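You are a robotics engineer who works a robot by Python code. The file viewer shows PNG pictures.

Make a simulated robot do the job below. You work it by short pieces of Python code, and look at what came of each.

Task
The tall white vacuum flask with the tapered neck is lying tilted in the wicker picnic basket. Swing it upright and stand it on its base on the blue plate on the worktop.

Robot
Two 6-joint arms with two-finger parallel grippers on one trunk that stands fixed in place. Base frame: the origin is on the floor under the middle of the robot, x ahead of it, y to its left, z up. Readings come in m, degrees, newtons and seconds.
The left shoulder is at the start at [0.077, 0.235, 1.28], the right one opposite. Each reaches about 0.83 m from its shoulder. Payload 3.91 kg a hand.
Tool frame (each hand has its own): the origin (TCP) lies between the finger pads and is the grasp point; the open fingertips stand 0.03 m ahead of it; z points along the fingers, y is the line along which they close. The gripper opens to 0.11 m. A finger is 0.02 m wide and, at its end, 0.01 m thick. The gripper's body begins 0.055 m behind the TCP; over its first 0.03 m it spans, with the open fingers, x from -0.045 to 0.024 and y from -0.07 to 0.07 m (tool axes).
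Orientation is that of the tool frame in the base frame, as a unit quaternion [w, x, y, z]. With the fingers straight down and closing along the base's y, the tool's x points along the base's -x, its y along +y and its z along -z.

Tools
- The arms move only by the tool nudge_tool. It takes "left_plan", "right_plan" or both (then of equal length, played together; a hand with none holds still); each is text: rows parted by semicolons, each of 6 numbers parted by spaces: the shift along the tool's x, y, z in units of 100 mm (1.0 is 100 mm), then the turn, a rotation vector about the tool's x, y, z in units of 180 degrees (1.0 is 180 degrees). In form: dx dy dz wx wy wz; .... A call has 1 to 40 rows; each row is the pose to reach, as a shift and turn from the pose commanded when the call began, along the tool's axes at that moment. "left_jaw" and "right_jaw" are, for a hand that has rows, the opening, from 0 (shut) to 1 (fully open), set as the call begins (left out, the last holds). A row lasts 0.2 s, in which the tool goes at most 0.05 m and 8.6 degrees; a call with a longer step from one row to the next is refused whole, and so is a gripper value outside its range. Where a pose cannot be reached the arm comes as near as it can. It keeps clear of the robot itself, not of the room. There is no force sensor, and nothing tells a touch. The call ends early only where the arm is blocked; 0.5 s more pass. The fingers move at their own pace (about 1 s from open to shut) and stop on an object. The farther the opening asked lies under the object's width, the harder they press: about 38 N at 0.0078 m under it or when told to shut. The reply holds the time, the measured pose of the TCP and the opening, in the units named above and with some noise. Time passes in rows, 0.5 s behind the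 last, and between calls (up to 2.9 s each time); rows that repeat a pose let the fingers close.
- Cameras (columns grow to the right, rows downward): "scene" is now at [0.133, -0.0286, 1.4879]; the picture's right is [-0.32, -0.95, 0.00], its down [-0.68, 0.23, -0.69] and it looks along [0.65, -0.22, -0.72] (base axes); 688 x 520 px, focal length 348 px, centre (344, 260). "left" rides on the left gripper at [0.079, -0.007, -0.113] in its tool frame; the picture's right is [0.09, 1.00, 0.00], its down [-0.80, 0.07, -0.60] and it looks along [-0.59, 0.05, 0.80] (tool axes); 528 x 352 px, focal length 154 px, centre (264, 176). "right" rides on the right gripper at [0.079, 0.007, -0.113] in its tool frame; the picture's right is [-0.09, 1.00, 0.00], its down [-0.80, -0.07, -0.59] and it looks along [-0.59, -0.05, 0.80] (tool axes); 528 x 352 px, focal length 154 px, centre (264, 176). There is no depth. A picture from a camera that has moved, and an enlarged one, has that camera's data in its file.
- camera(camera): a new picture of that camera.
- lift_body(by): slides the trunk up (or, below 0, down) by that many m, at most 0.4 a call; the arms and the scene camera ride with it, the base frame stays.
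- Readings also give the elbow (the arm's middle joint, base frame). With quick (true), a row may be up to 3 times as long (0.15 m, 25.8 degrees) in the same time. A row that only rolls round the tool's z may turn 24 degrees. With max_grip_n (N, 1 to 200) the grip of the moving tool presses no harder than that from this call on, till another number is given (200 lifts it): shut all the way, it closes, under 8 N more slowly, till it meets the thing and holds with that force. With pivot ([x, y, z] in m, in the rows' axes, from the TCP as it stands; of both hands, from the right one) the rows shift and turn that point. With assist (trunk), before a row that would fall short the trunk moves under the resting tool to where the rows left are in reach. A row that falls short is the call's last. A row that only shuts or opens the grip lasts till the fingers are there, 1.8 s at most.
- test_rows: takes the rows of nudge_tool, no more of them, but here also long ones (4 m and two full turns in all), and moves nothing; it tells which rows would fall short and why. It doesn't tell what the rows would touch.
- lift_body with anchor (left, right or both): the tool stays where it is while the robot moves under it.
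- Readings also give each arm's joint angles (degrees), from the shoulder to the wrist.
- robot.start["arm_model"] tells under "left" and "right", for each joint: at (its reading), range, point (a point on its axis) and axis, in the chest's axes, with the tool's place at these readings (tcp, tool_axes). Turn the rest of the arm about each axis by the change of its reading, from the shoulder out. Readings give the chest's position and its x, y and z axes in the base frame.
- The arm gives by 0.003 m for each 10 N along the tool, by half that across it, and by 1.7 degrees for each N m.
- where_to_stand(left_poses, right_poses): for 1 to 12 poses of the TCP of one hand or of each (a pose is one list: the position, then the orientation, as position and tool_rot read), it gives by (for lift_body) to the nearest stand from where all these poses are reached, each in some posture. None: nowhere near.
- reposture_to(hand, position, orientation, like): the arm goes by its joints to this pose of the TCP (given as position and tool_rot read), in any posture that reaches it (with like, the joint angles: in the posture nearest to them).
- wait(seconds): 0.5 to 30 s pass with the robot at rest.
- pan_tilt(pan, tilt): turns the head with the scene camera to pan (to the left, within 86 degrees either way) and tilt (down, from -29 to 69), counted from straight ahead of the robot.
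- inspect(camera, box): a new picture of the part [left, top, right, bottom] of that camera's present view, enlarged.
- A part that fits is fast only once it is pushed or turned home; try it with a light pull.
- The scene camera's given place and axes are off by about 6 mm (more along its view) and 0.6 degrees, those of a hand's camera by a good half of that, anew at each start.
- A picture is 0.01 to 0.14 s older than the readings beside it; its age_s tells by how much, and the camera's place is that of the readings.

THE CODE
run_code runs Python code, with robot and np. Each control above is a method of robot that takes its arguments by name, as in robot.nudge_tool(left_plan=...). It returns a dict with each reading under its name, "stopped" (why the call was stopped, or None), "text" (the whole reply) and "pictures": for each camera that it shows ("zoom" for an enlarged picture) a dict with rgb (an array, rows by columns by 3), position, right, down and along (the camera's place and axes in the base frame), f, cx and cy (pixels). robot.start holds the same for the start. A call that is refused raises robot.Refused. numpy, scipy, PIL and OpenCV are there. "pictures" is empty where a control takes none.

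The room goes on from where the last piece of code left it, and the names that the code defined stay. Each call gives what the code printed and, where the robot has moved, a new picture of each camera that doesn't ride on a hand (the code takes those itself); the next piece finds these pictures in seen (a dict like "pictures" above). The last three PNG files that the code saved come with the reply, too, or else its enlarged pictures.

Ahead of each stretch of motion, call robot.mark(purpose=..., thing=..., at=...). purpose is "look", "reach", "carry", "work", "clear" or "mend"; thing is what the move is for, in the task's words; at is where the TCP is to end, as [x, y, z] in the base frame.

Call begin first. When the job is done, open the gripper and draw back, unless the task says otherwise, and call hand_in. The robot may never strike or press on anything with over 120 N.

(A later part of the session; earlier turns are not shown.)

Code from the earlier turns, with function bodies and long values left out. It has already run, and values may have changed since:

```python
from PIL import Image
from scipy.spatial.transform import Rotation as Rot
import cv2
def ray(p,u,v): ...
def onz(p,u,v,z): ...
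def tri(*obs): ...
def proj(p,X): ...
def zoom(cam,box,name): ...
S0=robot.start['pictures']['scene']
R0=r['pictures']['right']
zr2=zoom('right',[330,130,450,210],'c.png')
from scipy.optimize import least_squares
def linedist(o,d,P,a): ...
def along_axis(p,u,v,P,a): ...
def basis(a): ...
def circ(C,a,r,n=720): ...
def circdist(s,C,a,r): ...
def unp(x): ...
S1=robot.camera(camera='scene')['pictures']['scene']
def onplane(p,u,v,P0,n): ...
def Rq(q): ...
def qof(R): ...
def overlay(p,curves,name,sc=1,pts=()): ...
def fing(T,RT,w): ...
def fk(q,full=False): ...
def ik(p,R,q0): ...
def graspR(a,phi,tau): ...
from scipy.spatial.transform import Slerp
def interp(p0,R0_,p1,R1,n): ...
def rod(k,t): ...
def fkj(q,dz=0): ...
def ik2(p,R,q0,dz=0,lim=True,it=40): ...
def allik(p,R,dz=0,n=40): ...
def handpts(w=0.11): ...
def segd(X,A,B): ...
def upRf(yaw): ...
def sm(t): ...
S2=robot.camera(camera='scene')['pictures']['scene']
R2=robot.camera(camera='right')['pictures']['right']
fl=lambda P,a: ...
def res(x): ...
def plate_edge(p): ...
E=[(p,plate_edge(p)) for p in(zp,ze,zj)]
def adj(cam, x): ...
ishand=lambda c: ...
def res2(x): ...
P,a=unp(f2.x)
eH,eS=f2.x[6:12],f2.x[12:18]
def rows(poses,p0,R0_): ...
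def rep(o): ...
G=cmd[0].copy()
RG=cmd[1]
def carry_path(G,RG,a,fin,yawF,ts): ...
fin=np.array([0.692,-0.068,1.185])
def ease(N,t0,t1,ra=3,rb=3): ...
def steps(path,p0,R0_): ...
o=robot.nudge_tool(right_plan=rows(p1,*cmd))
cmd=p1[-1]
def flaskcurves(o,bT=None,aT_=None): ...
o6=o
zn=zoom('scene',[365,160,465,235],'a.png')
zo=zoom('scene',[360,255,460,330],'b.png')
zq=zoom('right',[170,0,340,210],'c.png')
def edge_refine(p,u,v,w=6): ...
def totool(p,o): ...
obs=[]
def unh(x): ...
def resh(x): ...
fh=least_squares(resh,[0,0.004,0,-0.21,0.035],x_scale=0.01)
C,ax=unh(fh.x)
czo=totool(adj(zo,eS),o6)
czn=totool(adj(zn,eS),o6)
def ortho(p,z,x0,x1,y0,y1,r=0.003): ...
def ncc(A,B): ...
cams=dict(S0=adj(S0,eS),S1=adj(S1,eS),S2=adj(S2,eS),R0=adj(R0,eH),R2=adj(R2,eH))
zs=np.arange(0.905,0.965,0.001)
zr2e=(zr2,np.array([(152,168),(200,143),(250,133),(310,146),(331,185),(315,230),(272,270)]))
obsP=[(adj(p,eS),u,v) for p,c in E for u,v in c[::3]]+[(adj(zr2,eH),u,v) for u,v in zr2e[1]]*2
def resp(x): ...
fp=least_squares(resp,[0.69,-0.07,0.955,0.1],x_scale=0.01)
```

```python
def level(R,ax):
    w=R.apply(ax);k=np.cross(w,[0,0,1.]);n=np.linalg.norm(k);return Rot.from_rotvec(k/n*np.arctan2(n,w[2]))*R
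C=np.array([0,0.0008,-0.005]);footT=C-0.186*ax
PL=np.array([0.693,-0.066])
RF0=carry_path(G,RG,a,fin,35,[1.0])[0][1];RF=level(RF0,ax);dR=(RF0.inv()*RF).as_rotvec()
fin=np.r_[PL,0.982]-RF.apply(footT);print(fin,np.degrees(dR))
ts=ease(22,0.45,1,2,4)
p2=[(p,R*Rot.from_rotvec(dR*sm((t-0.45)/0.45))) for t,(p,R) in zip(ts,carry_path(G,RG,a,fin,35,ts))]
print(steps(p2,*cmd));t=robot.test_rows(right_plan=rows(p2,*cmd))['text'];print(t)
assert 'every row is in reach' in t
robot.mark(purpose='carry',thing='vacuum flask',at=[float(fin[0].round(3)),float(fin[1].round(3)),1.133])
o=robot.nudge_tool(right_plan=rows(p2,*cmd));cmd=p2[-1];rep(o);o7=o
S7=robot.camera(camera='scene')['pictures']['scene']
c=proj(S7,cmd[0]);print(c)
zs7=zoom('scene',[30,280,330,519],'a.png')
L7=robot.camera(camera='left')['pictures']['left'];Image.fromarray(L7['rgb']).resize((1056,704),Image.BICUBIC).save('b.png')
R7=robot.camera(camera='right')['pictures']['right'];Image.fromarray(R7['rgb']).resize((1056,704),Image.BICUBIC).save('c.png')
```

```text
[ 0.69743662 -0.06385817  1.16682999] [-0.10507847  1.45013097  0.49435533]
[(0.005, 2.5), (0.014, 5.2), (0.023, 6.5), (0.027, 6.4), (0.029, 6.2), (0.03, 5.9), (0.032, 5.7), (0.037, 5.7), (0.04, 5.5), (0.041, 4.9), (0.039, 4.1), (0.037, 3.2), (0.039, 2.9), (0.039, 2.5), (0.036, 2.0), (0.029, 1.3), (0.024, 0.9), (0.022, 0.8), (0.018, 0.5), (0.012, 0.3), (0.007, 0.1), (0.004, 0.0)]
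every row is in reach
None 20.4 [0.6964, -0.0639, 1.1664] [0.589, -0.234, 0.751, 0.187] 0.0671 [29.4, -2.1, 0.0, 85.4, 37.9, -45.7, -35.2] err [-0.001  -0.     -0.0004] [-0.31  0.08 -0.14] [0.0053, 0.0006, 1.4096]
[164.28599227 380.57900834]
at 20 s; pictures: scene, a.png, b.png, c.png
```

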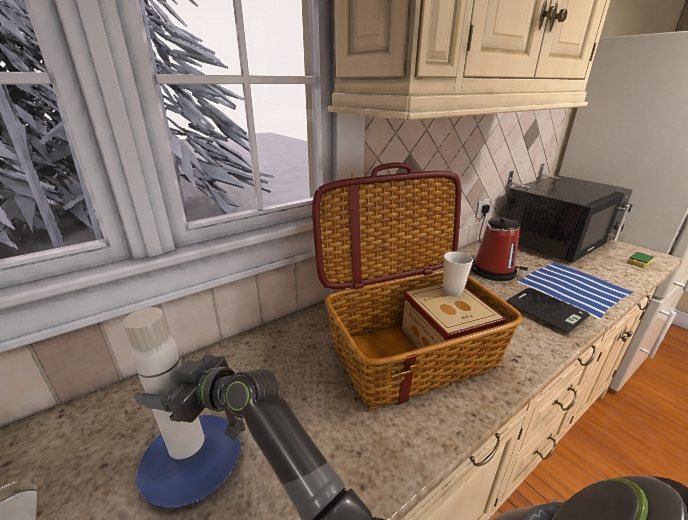

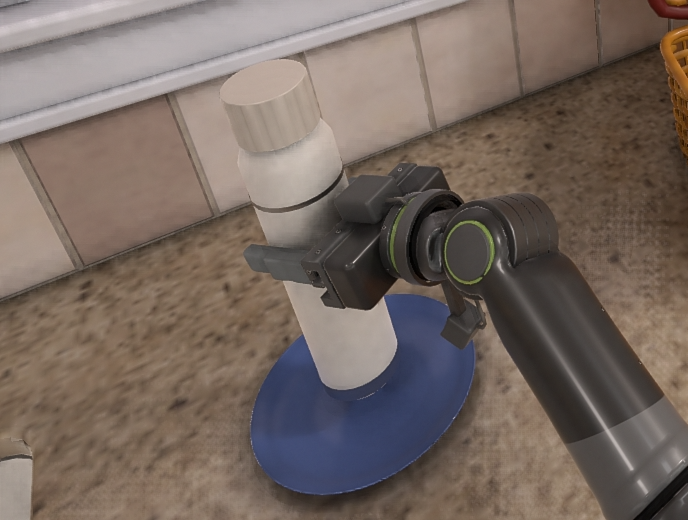

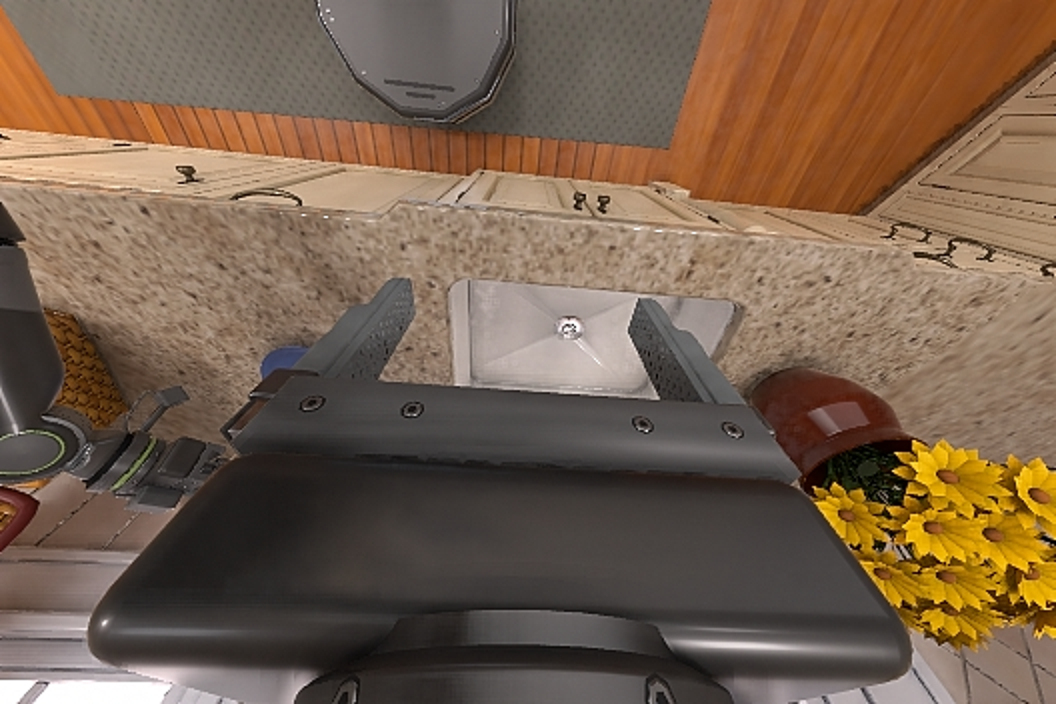

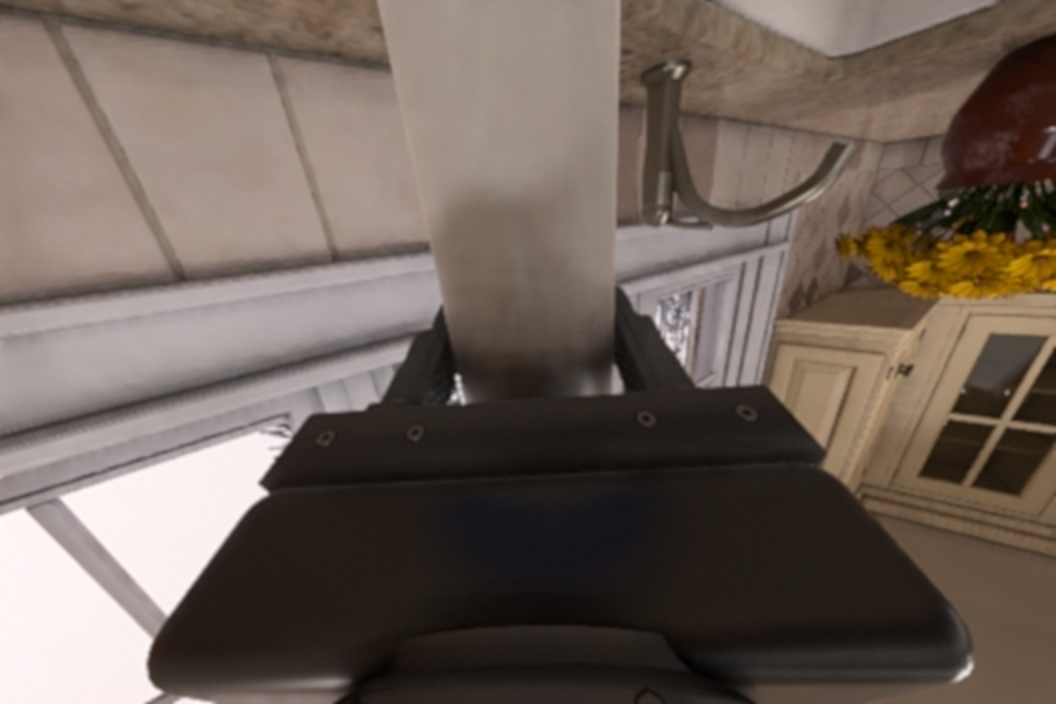

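```python
zt=zoom('scene',[105,300,215,383],'a.png')
zu=zoom('scene',[130,400,240,483],'b.png')
overlay(adj(zs7,eS),flaskcurves(o7,footT,ax)[:1]+[circ(np.array(o7['right_position'])+Rq(o7['right_tool_rot']).apply(C+s*ax),Rq(o7['right_tool_rot']).apply(ax),r_) for s,r_ in((-0.1654,.034),(0.1453,.0282))],'c.png',sc=2)
```

```text
at 20 s; pictures: a.png, b.png, c.png
```

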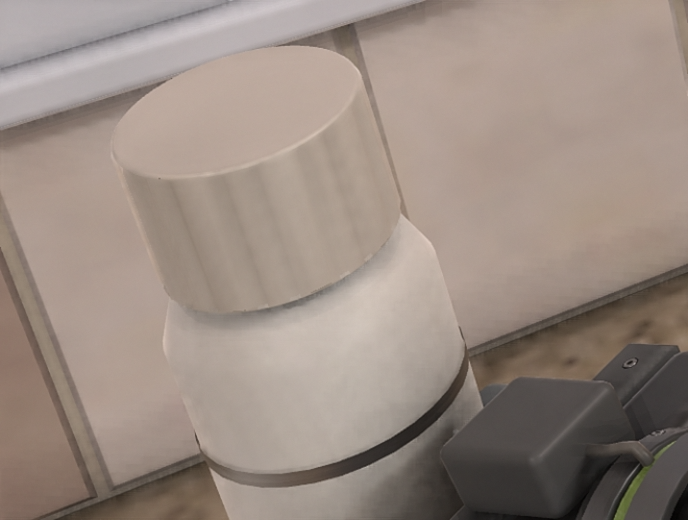

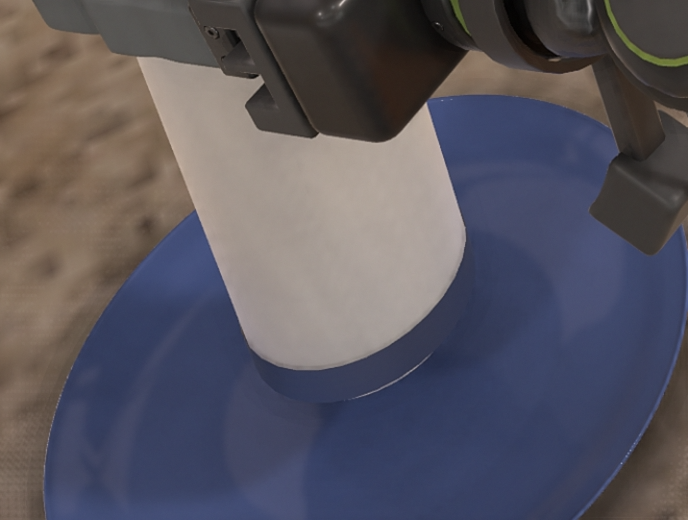

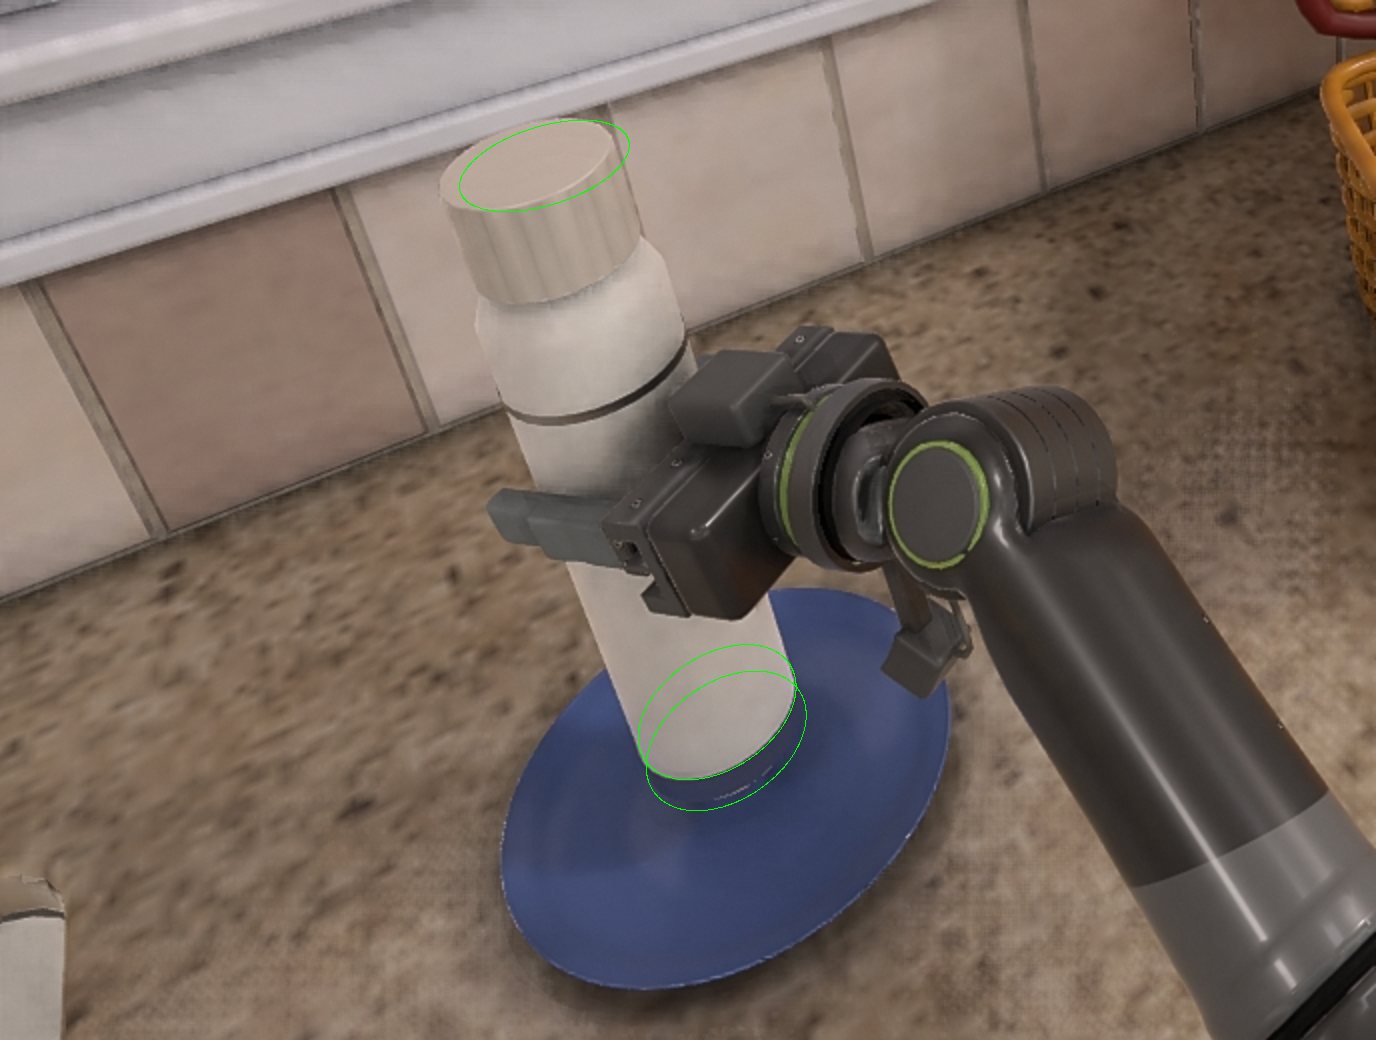

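```python
obs2=list(obs)
for p,pts in[(zt,[(175,378),(190,420),(222,500),(444,275),(455,305),(474,380)]),(zu,[(145,76),(175,160),(210,250),(240,325),(435,125),(448,170),(461,215)])]:
    c=totool(adj(p,eS),o7)
    for u,v in pts:
        s=edge_refine(p,u,v);obs2.append((c,s[1],s[2]));print((u,round(float(s[1]),1)),end=' ')
czt=totool(adj(zt,eS),o7);czu=totool(adj(zu,eS),o7)
circs=dict(foot=[(czo,u,v) for u,v in[(222,396),(260,416),(305,423),(345,418),(372,402)]]+[(czu,u,v) for u,v in[(350,399),(392,384),(428,358)]],
 ringtop=[(czo,u,v) for u,v in[(203,328),(240,364),(305,379),(360,373),(395,350)]]+[(czu,u,v) for u,v in[(252,350),(310,370),(380,350),(440,300),(465,240)]],
 captop=[(czn,u,v) for u,v in[(241,74),(290,59),(345,56),(410,65),(445,88),(400,100),(340,100),(280,92)]]+[(czt,u,v) for u,v in[(111,148),(150,92),(220,57),(290,45),(350,60),(340,116),(260,162),(170,179)]])
def resh2(x):
    C,ax=unh(x);out=[abs(linedist(*ray(*s),C,ax))-x[4] for s in obs2]
    for k,(nm,ss) in enumerate(circs.items()): out+=[circdist(s,C+x[5+2*k]*ax,ax,x[6+2*k]) for s in ss]
    return out
fh=least_squares(resh2,[0,-0.004,0.009,-0.21,0.034,-0.186,0.031,-0.165,0.034,0.145,0.028],x_scale=0.01);C2,ax2=unh(fh.x)
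R7_=Rq(o7['right_tool_rot']);p7=np.array(o7['right_position'])
print('\n',fh.x.round(4),fh.fun.round(4),'world axis',R7_.apply(ax2),'tau',np.degrees(np.arctan(-fh.x[3])))
footT2=C2+fh.x[5]*ax2;print('foot',p7+R7_.apply(footT2))
```

```text
(175, 173.9) (190, 190.7) (222, 221.8) (444, 443.0) (455, 452.2) (474, 475.6) (145, 143.8) (175, 176.6) (210, 211.7) (240, 240.6) (435, 433.4) (448, 447.6) (461, 461.1) 
 [-0.0005  0.0023  0.0057 -0.2064  0.0342 -0.1884  0.0296 -0.1671  0.0339  0.144   0.0293] [-0.0005 -0.0006 -0.0007  0.0004  0.0004  0.0004 -0.0007 -0.0007 -0.0008 -0.0008  0.0003 -0.0002 -0.0003 -0.0003 -0.0003  0.0017  0.0017  0.002   0.0022
  0.0001  0.      0.     -0.0005 -0.0005 -0.0005 -0.     -0.0001 -0.0002 -0.0001 -0.0005 -0.0004 -0.0005  0.0003  0.0001  0.0001  0.0005  0.0007 -0.0006
 -0.0006 -0.0005 -0.0004  0.0003  0.0003  0.0007  0.0014  0.0003 -0.0006 -0.0009 -0.0007 -0.0003 -0.0006 -0.0002  0.0004  0.0001  0.0009  0.0002 -0.0003
 -0.0008 -0.      0.      0.0004  0.     -0.0006 -0.      0.0002  0.0004] world axis [0.02890383 0.02058003 0.99937032] tau 11.659548274817624
foot [ 0.69304635 -0.06687031  0.97753126]
at 20 s; pictures: none, as the robot has not moved
```

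```python
axF=ax2*0.88+ax*0.12;axF/=np.linalg.norm(axF)
RF2=level(cmd[1],axF);sl2=Slerp([0,1],Rot.concatenate([cmd[1],RF2]))
f0=cmd[0]+cmd[1].apply(footT2);print(f0)
zz=[0.974,0.967,0.960,0.955,0.951,0.948,0.946,0.9445]
p3=[]
for i,z_ in enumerate(zz):
    t=min(1,(i+1)/4);R=sl2(t);ft=np.r_[f0[:2]+(PL-f0[:2])*t,z_];p3.append((ft-R.apply(footT2),R))
print(steps(p3,*cmd),p3[-1][0])
robot.mark(purpose='carry',thing='vacuum flask',at=[float(v) for v in p3[-1][0].round(3)])
o=robot.nudge_tool(right_plan=rows(p3,*cmd));cmd=p3[-1];rep(o);o8=o
def model(o):
    p=np.array(o['right_position']);R=Rq(o['right_tool_rot'])
    return [circ(p+R.apply(C2+s*ax2),R.apply(ax2),r_) for s,r_ in((-0.1884,.0296),(-0.1671,.0339),(0.144,.0293))]
zv=zoom('scene',[130,405,240,488],'a0.png');overlay(adj(zv,eS),model(o),'a.png')
zw=zoom('scene',[105,310,215,393],'b0.png');overlay(adj(zw,eS),model(o),'b.png')
import os;os.remove('b0.png')
```

```text
[ 0.6943558  -0.0658209   0.97794345]
[(0.004, 0.4), (0.007, 0.4), (0.007, 0.4), (0.005, 0.4), (0.004, 0.0), (0.003, 0.0), (0.002, 0.0), (0.002, 0.0)] [ 0.69151698 -0.06657735  1.13341516]
None 22.2 [0.6912, -0.0668, 1.1344] [0.599, -0.231, 0.743, 0.19] 0.0671 [26.5, -2.3, 0.0, 82.3, 43.9, -40.7, -42.6] err [-0.0003 -0.0002  0.001 ] [-0.17  0.21 -0.2 ] [0.0051, 0.0005, 1.4096]
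at 22 s; pictures: scene, a0.png, a.png, b.png
```

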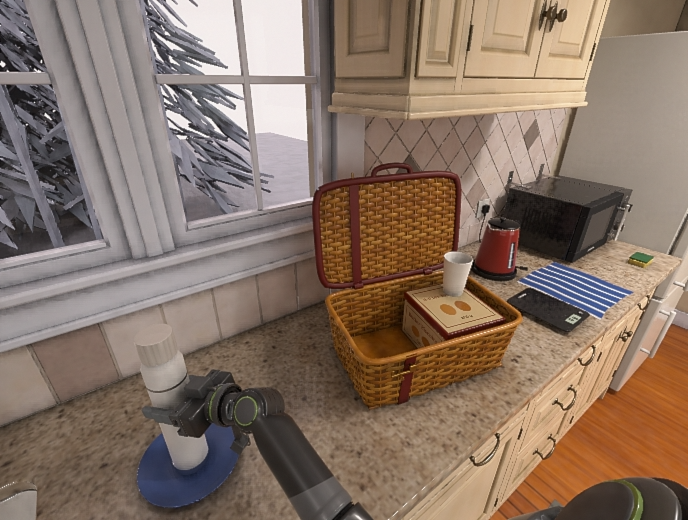

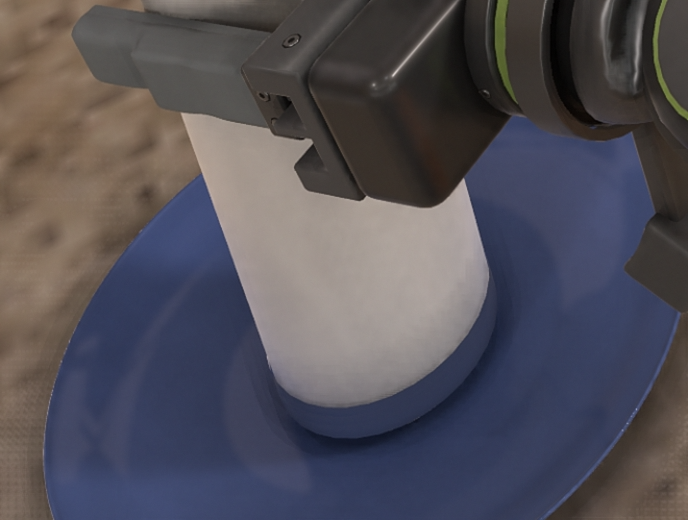

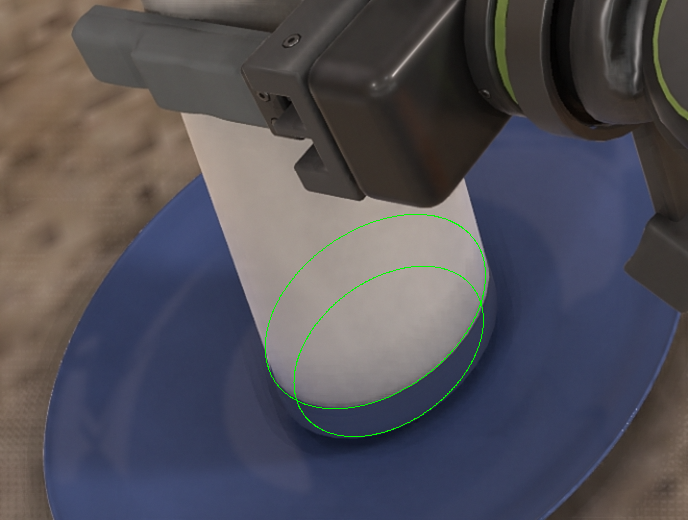

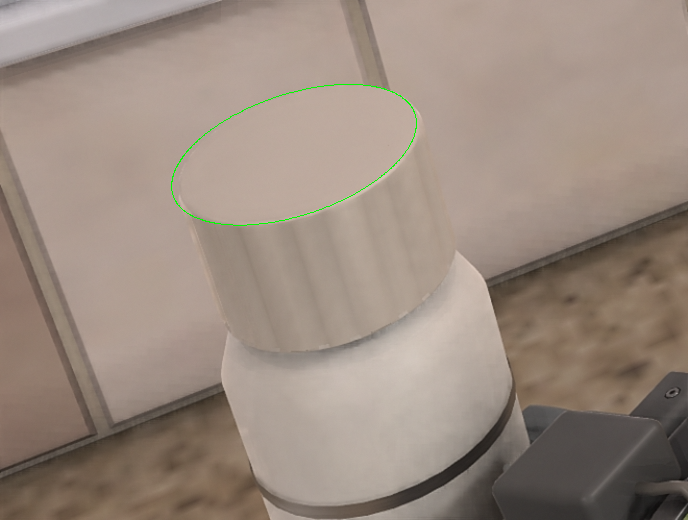

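```python
p4=[(cmd[0]-[0,0,d],cmd[1]) for d in(0.0015,0.003)]
o=robot.nudge_tool(right_plan=rows(p4,*cmd));cmd=p4[-1];rep(o);o9=o
zx=zoom('scene',[130,405,240,488],'a.png')
def shift(A,B,box):
    l,t,r_,b=box;ga=cv2.cvtColor(A['rgb'],cv2.COLOR_RGB2GRAY).astype(np.float32);gb=cv2.cvtColor(B['rgb'],cv2.COLOR_RGB2GRAY).astype(np.float32)
    m=cv2.matchTemplate(gb[t-12:b+12,l-12:r_+12],ga[t:b,l:r_],cv2.TM_CCOEFF_NORMED);m=cv2.resize(m,None,fx=10,fy=10,interpolation=cv2.INTER_CUBIC)
    j,i=np.unravel_index(m.argmax(),m.shape);return round((i+.5)/10-12.5,1),round((j+.5)/10-12.5,1),round(float(m.max()),3)
print('flask base',shift(zv,zx,(255,300,495,430)),'hand',shift(zv,zx,(240,20,420,130)),'plate rim',shift(zv,zx,(30,230,170,480)))
print('px per 3mm',proj(zx,[0.66,-0.066,0.96])-proj(zx,[0.66,-0.066,0.963]))
```

```text
None 22.7 [0.6911, -0.0675, 1.1347] [0.599, -0.232, 0.743, 0.19] 0.0671 [26.5, -2.4, 0.0, 82.1, 44.0, -40.4, -43.1] err [-0.0004 -0.0009  0.0043] [-0.24  0.19 -0.12] [0.0035, -0.0001, 1.4091]
flask base (np.float64(-0.7), np.float64(0.8), 0.999) hand (np.float64(-1.8), np.float64(4.2), 0.988) plate rim (np.float64(-0.8), np.float64(0.6), 0.995)
px per 3mm [1.82704472 5.80361529]
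at 23 s; pictures: scene, a.png
```

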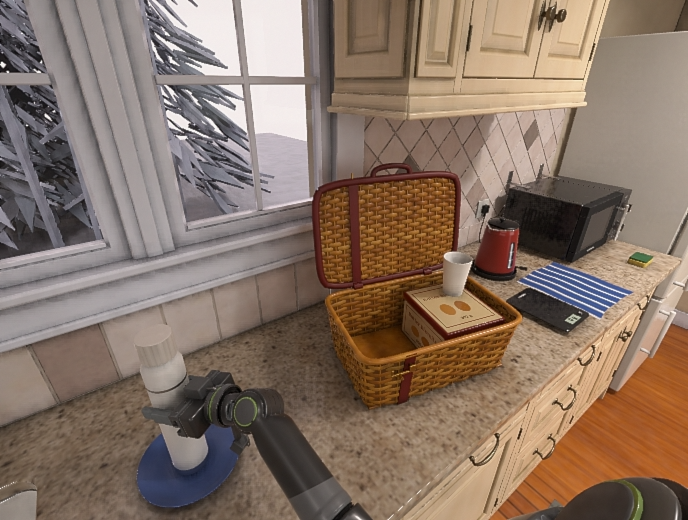

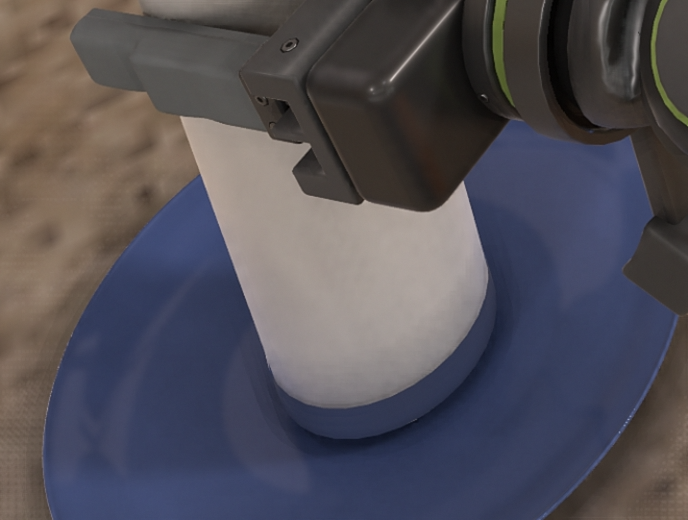

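```python
zt_=cmd[1].apply([0,0,1]);end=cmd[0]-0.15*zt_+np.array([0,0,0.02])
p5=[(cmd[0]-0.15*t*zt_+np.array([0,0,0.02*t*t]),cmd[1]) for t in ease(8,0,1,3,2)]
t=robot.test_rows(right_plan=rows(p5,*cmd))['text'];print(t,end)
robot.mark(purpose='clear',thing='vacuum flask',at=[float(v) for v in end.round(3)])
o=robot.nudge_tool(right_plan='0 0 0 0 0 0',right_jaw=1.0);rep(o)
if o['right_gripper_width']>0.1 and 'every row is in reach' in t:
    o=robot.nudge_tool(right_plan=rows(p5,*cmd));cmd=p5[-1];rep(o)
zy=zoom('scene',[70,310,340,515],'a.png')
R9=robot.camera(camera='right')['pictures']['right'];Image.fromarray(R9['rgb'][::-1,::-1]).resize((1056,704),Image.BICUBIC).save('b.png')
zz_=zoom('scene',[300,155,560,415],'c.png')
```

```text
every row is in reach [ 0.57138709 -0.15093489  1.18127964]
None 24.1 [0.6906, -0.0675, 1.1298] [0.6, -0.233, 0.741, 0.191] 0.1096 [26.3, -2.3, 0.0, 81.8, 44.6, -40.0, -43.8] err [-0.0009 -0.0009 -0.0006] [-0.16 -0.03  0.07] [0.0046, 0.0001, 1.4101]
None 26.4 [0.5704, -0.1521, 1.1818] [0.6, -0.232, 0.741, 0.19] 0.1096 [10.6, 9.0, 0.0, 114.7, 45.6, -53.3, -28.3] err [-0.001  -0.0012  0.0005] [-0.17 -0.03 -0.09] [0.0032, 0.0008, 1.4107]
at 26 s; pictures: scene, a.png, b.png, c.png
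```

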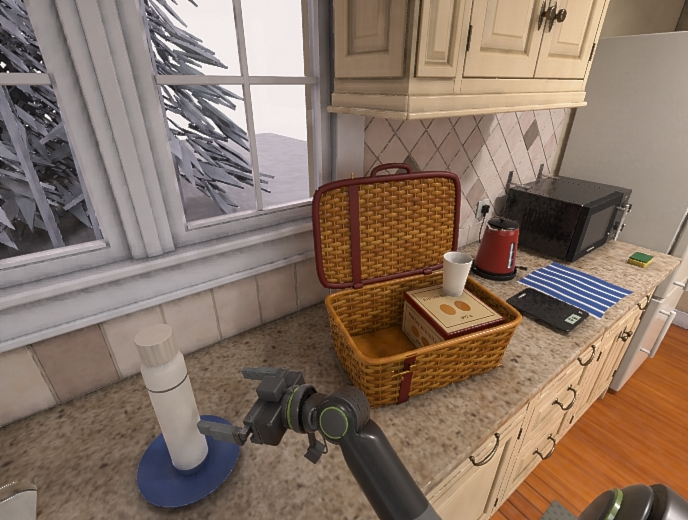

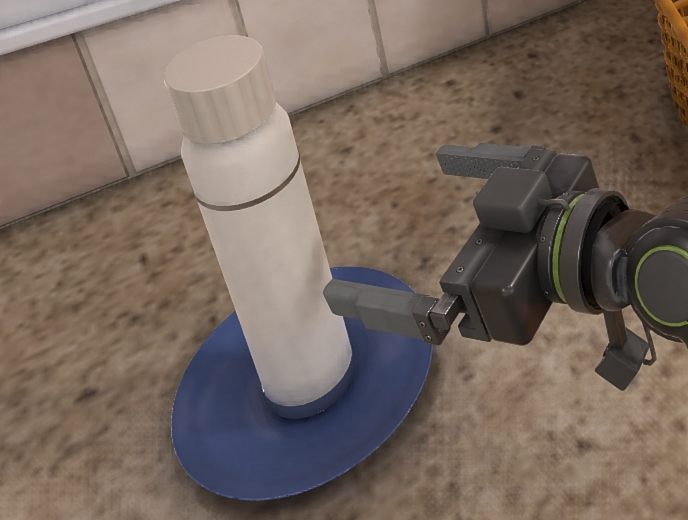

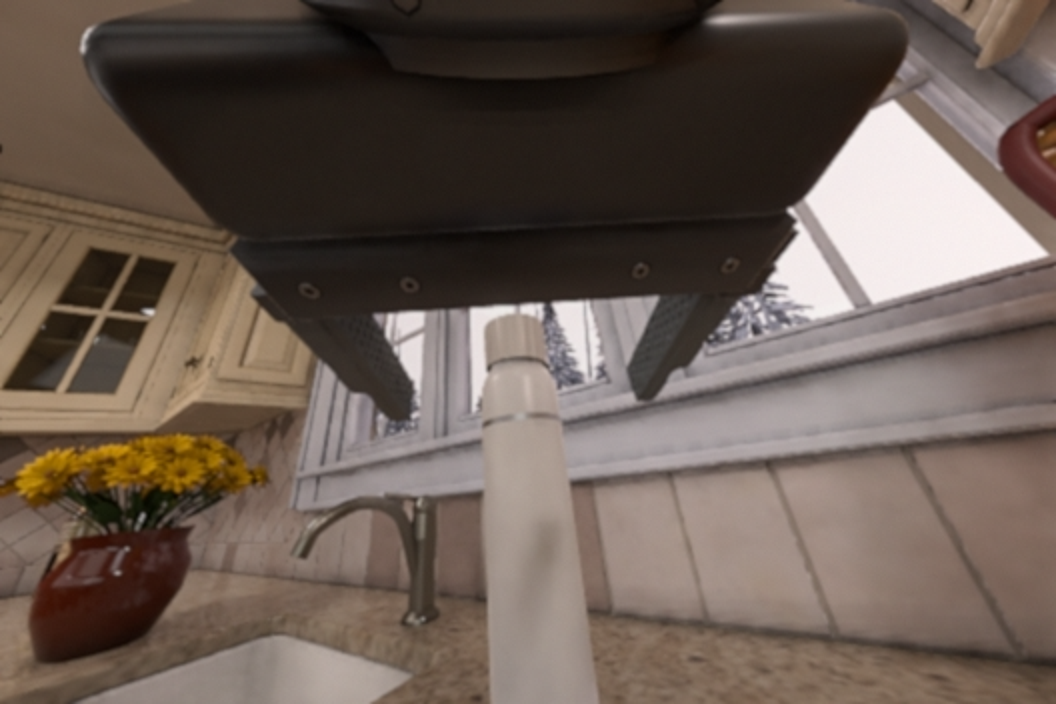

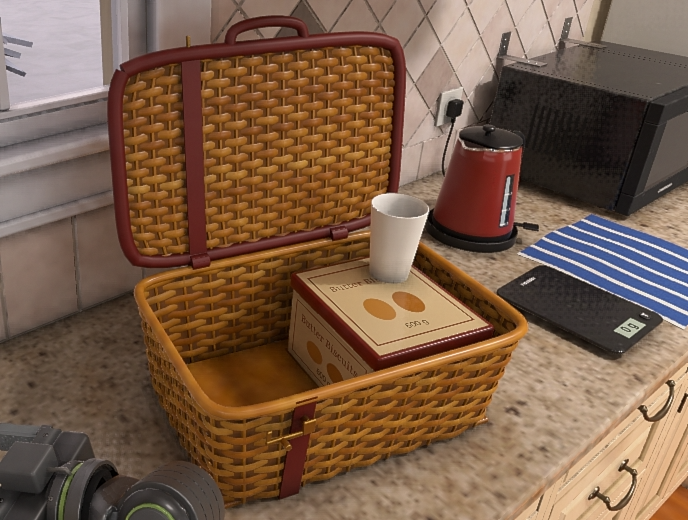

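Request:
hand_in()

```text
Handed in.
```

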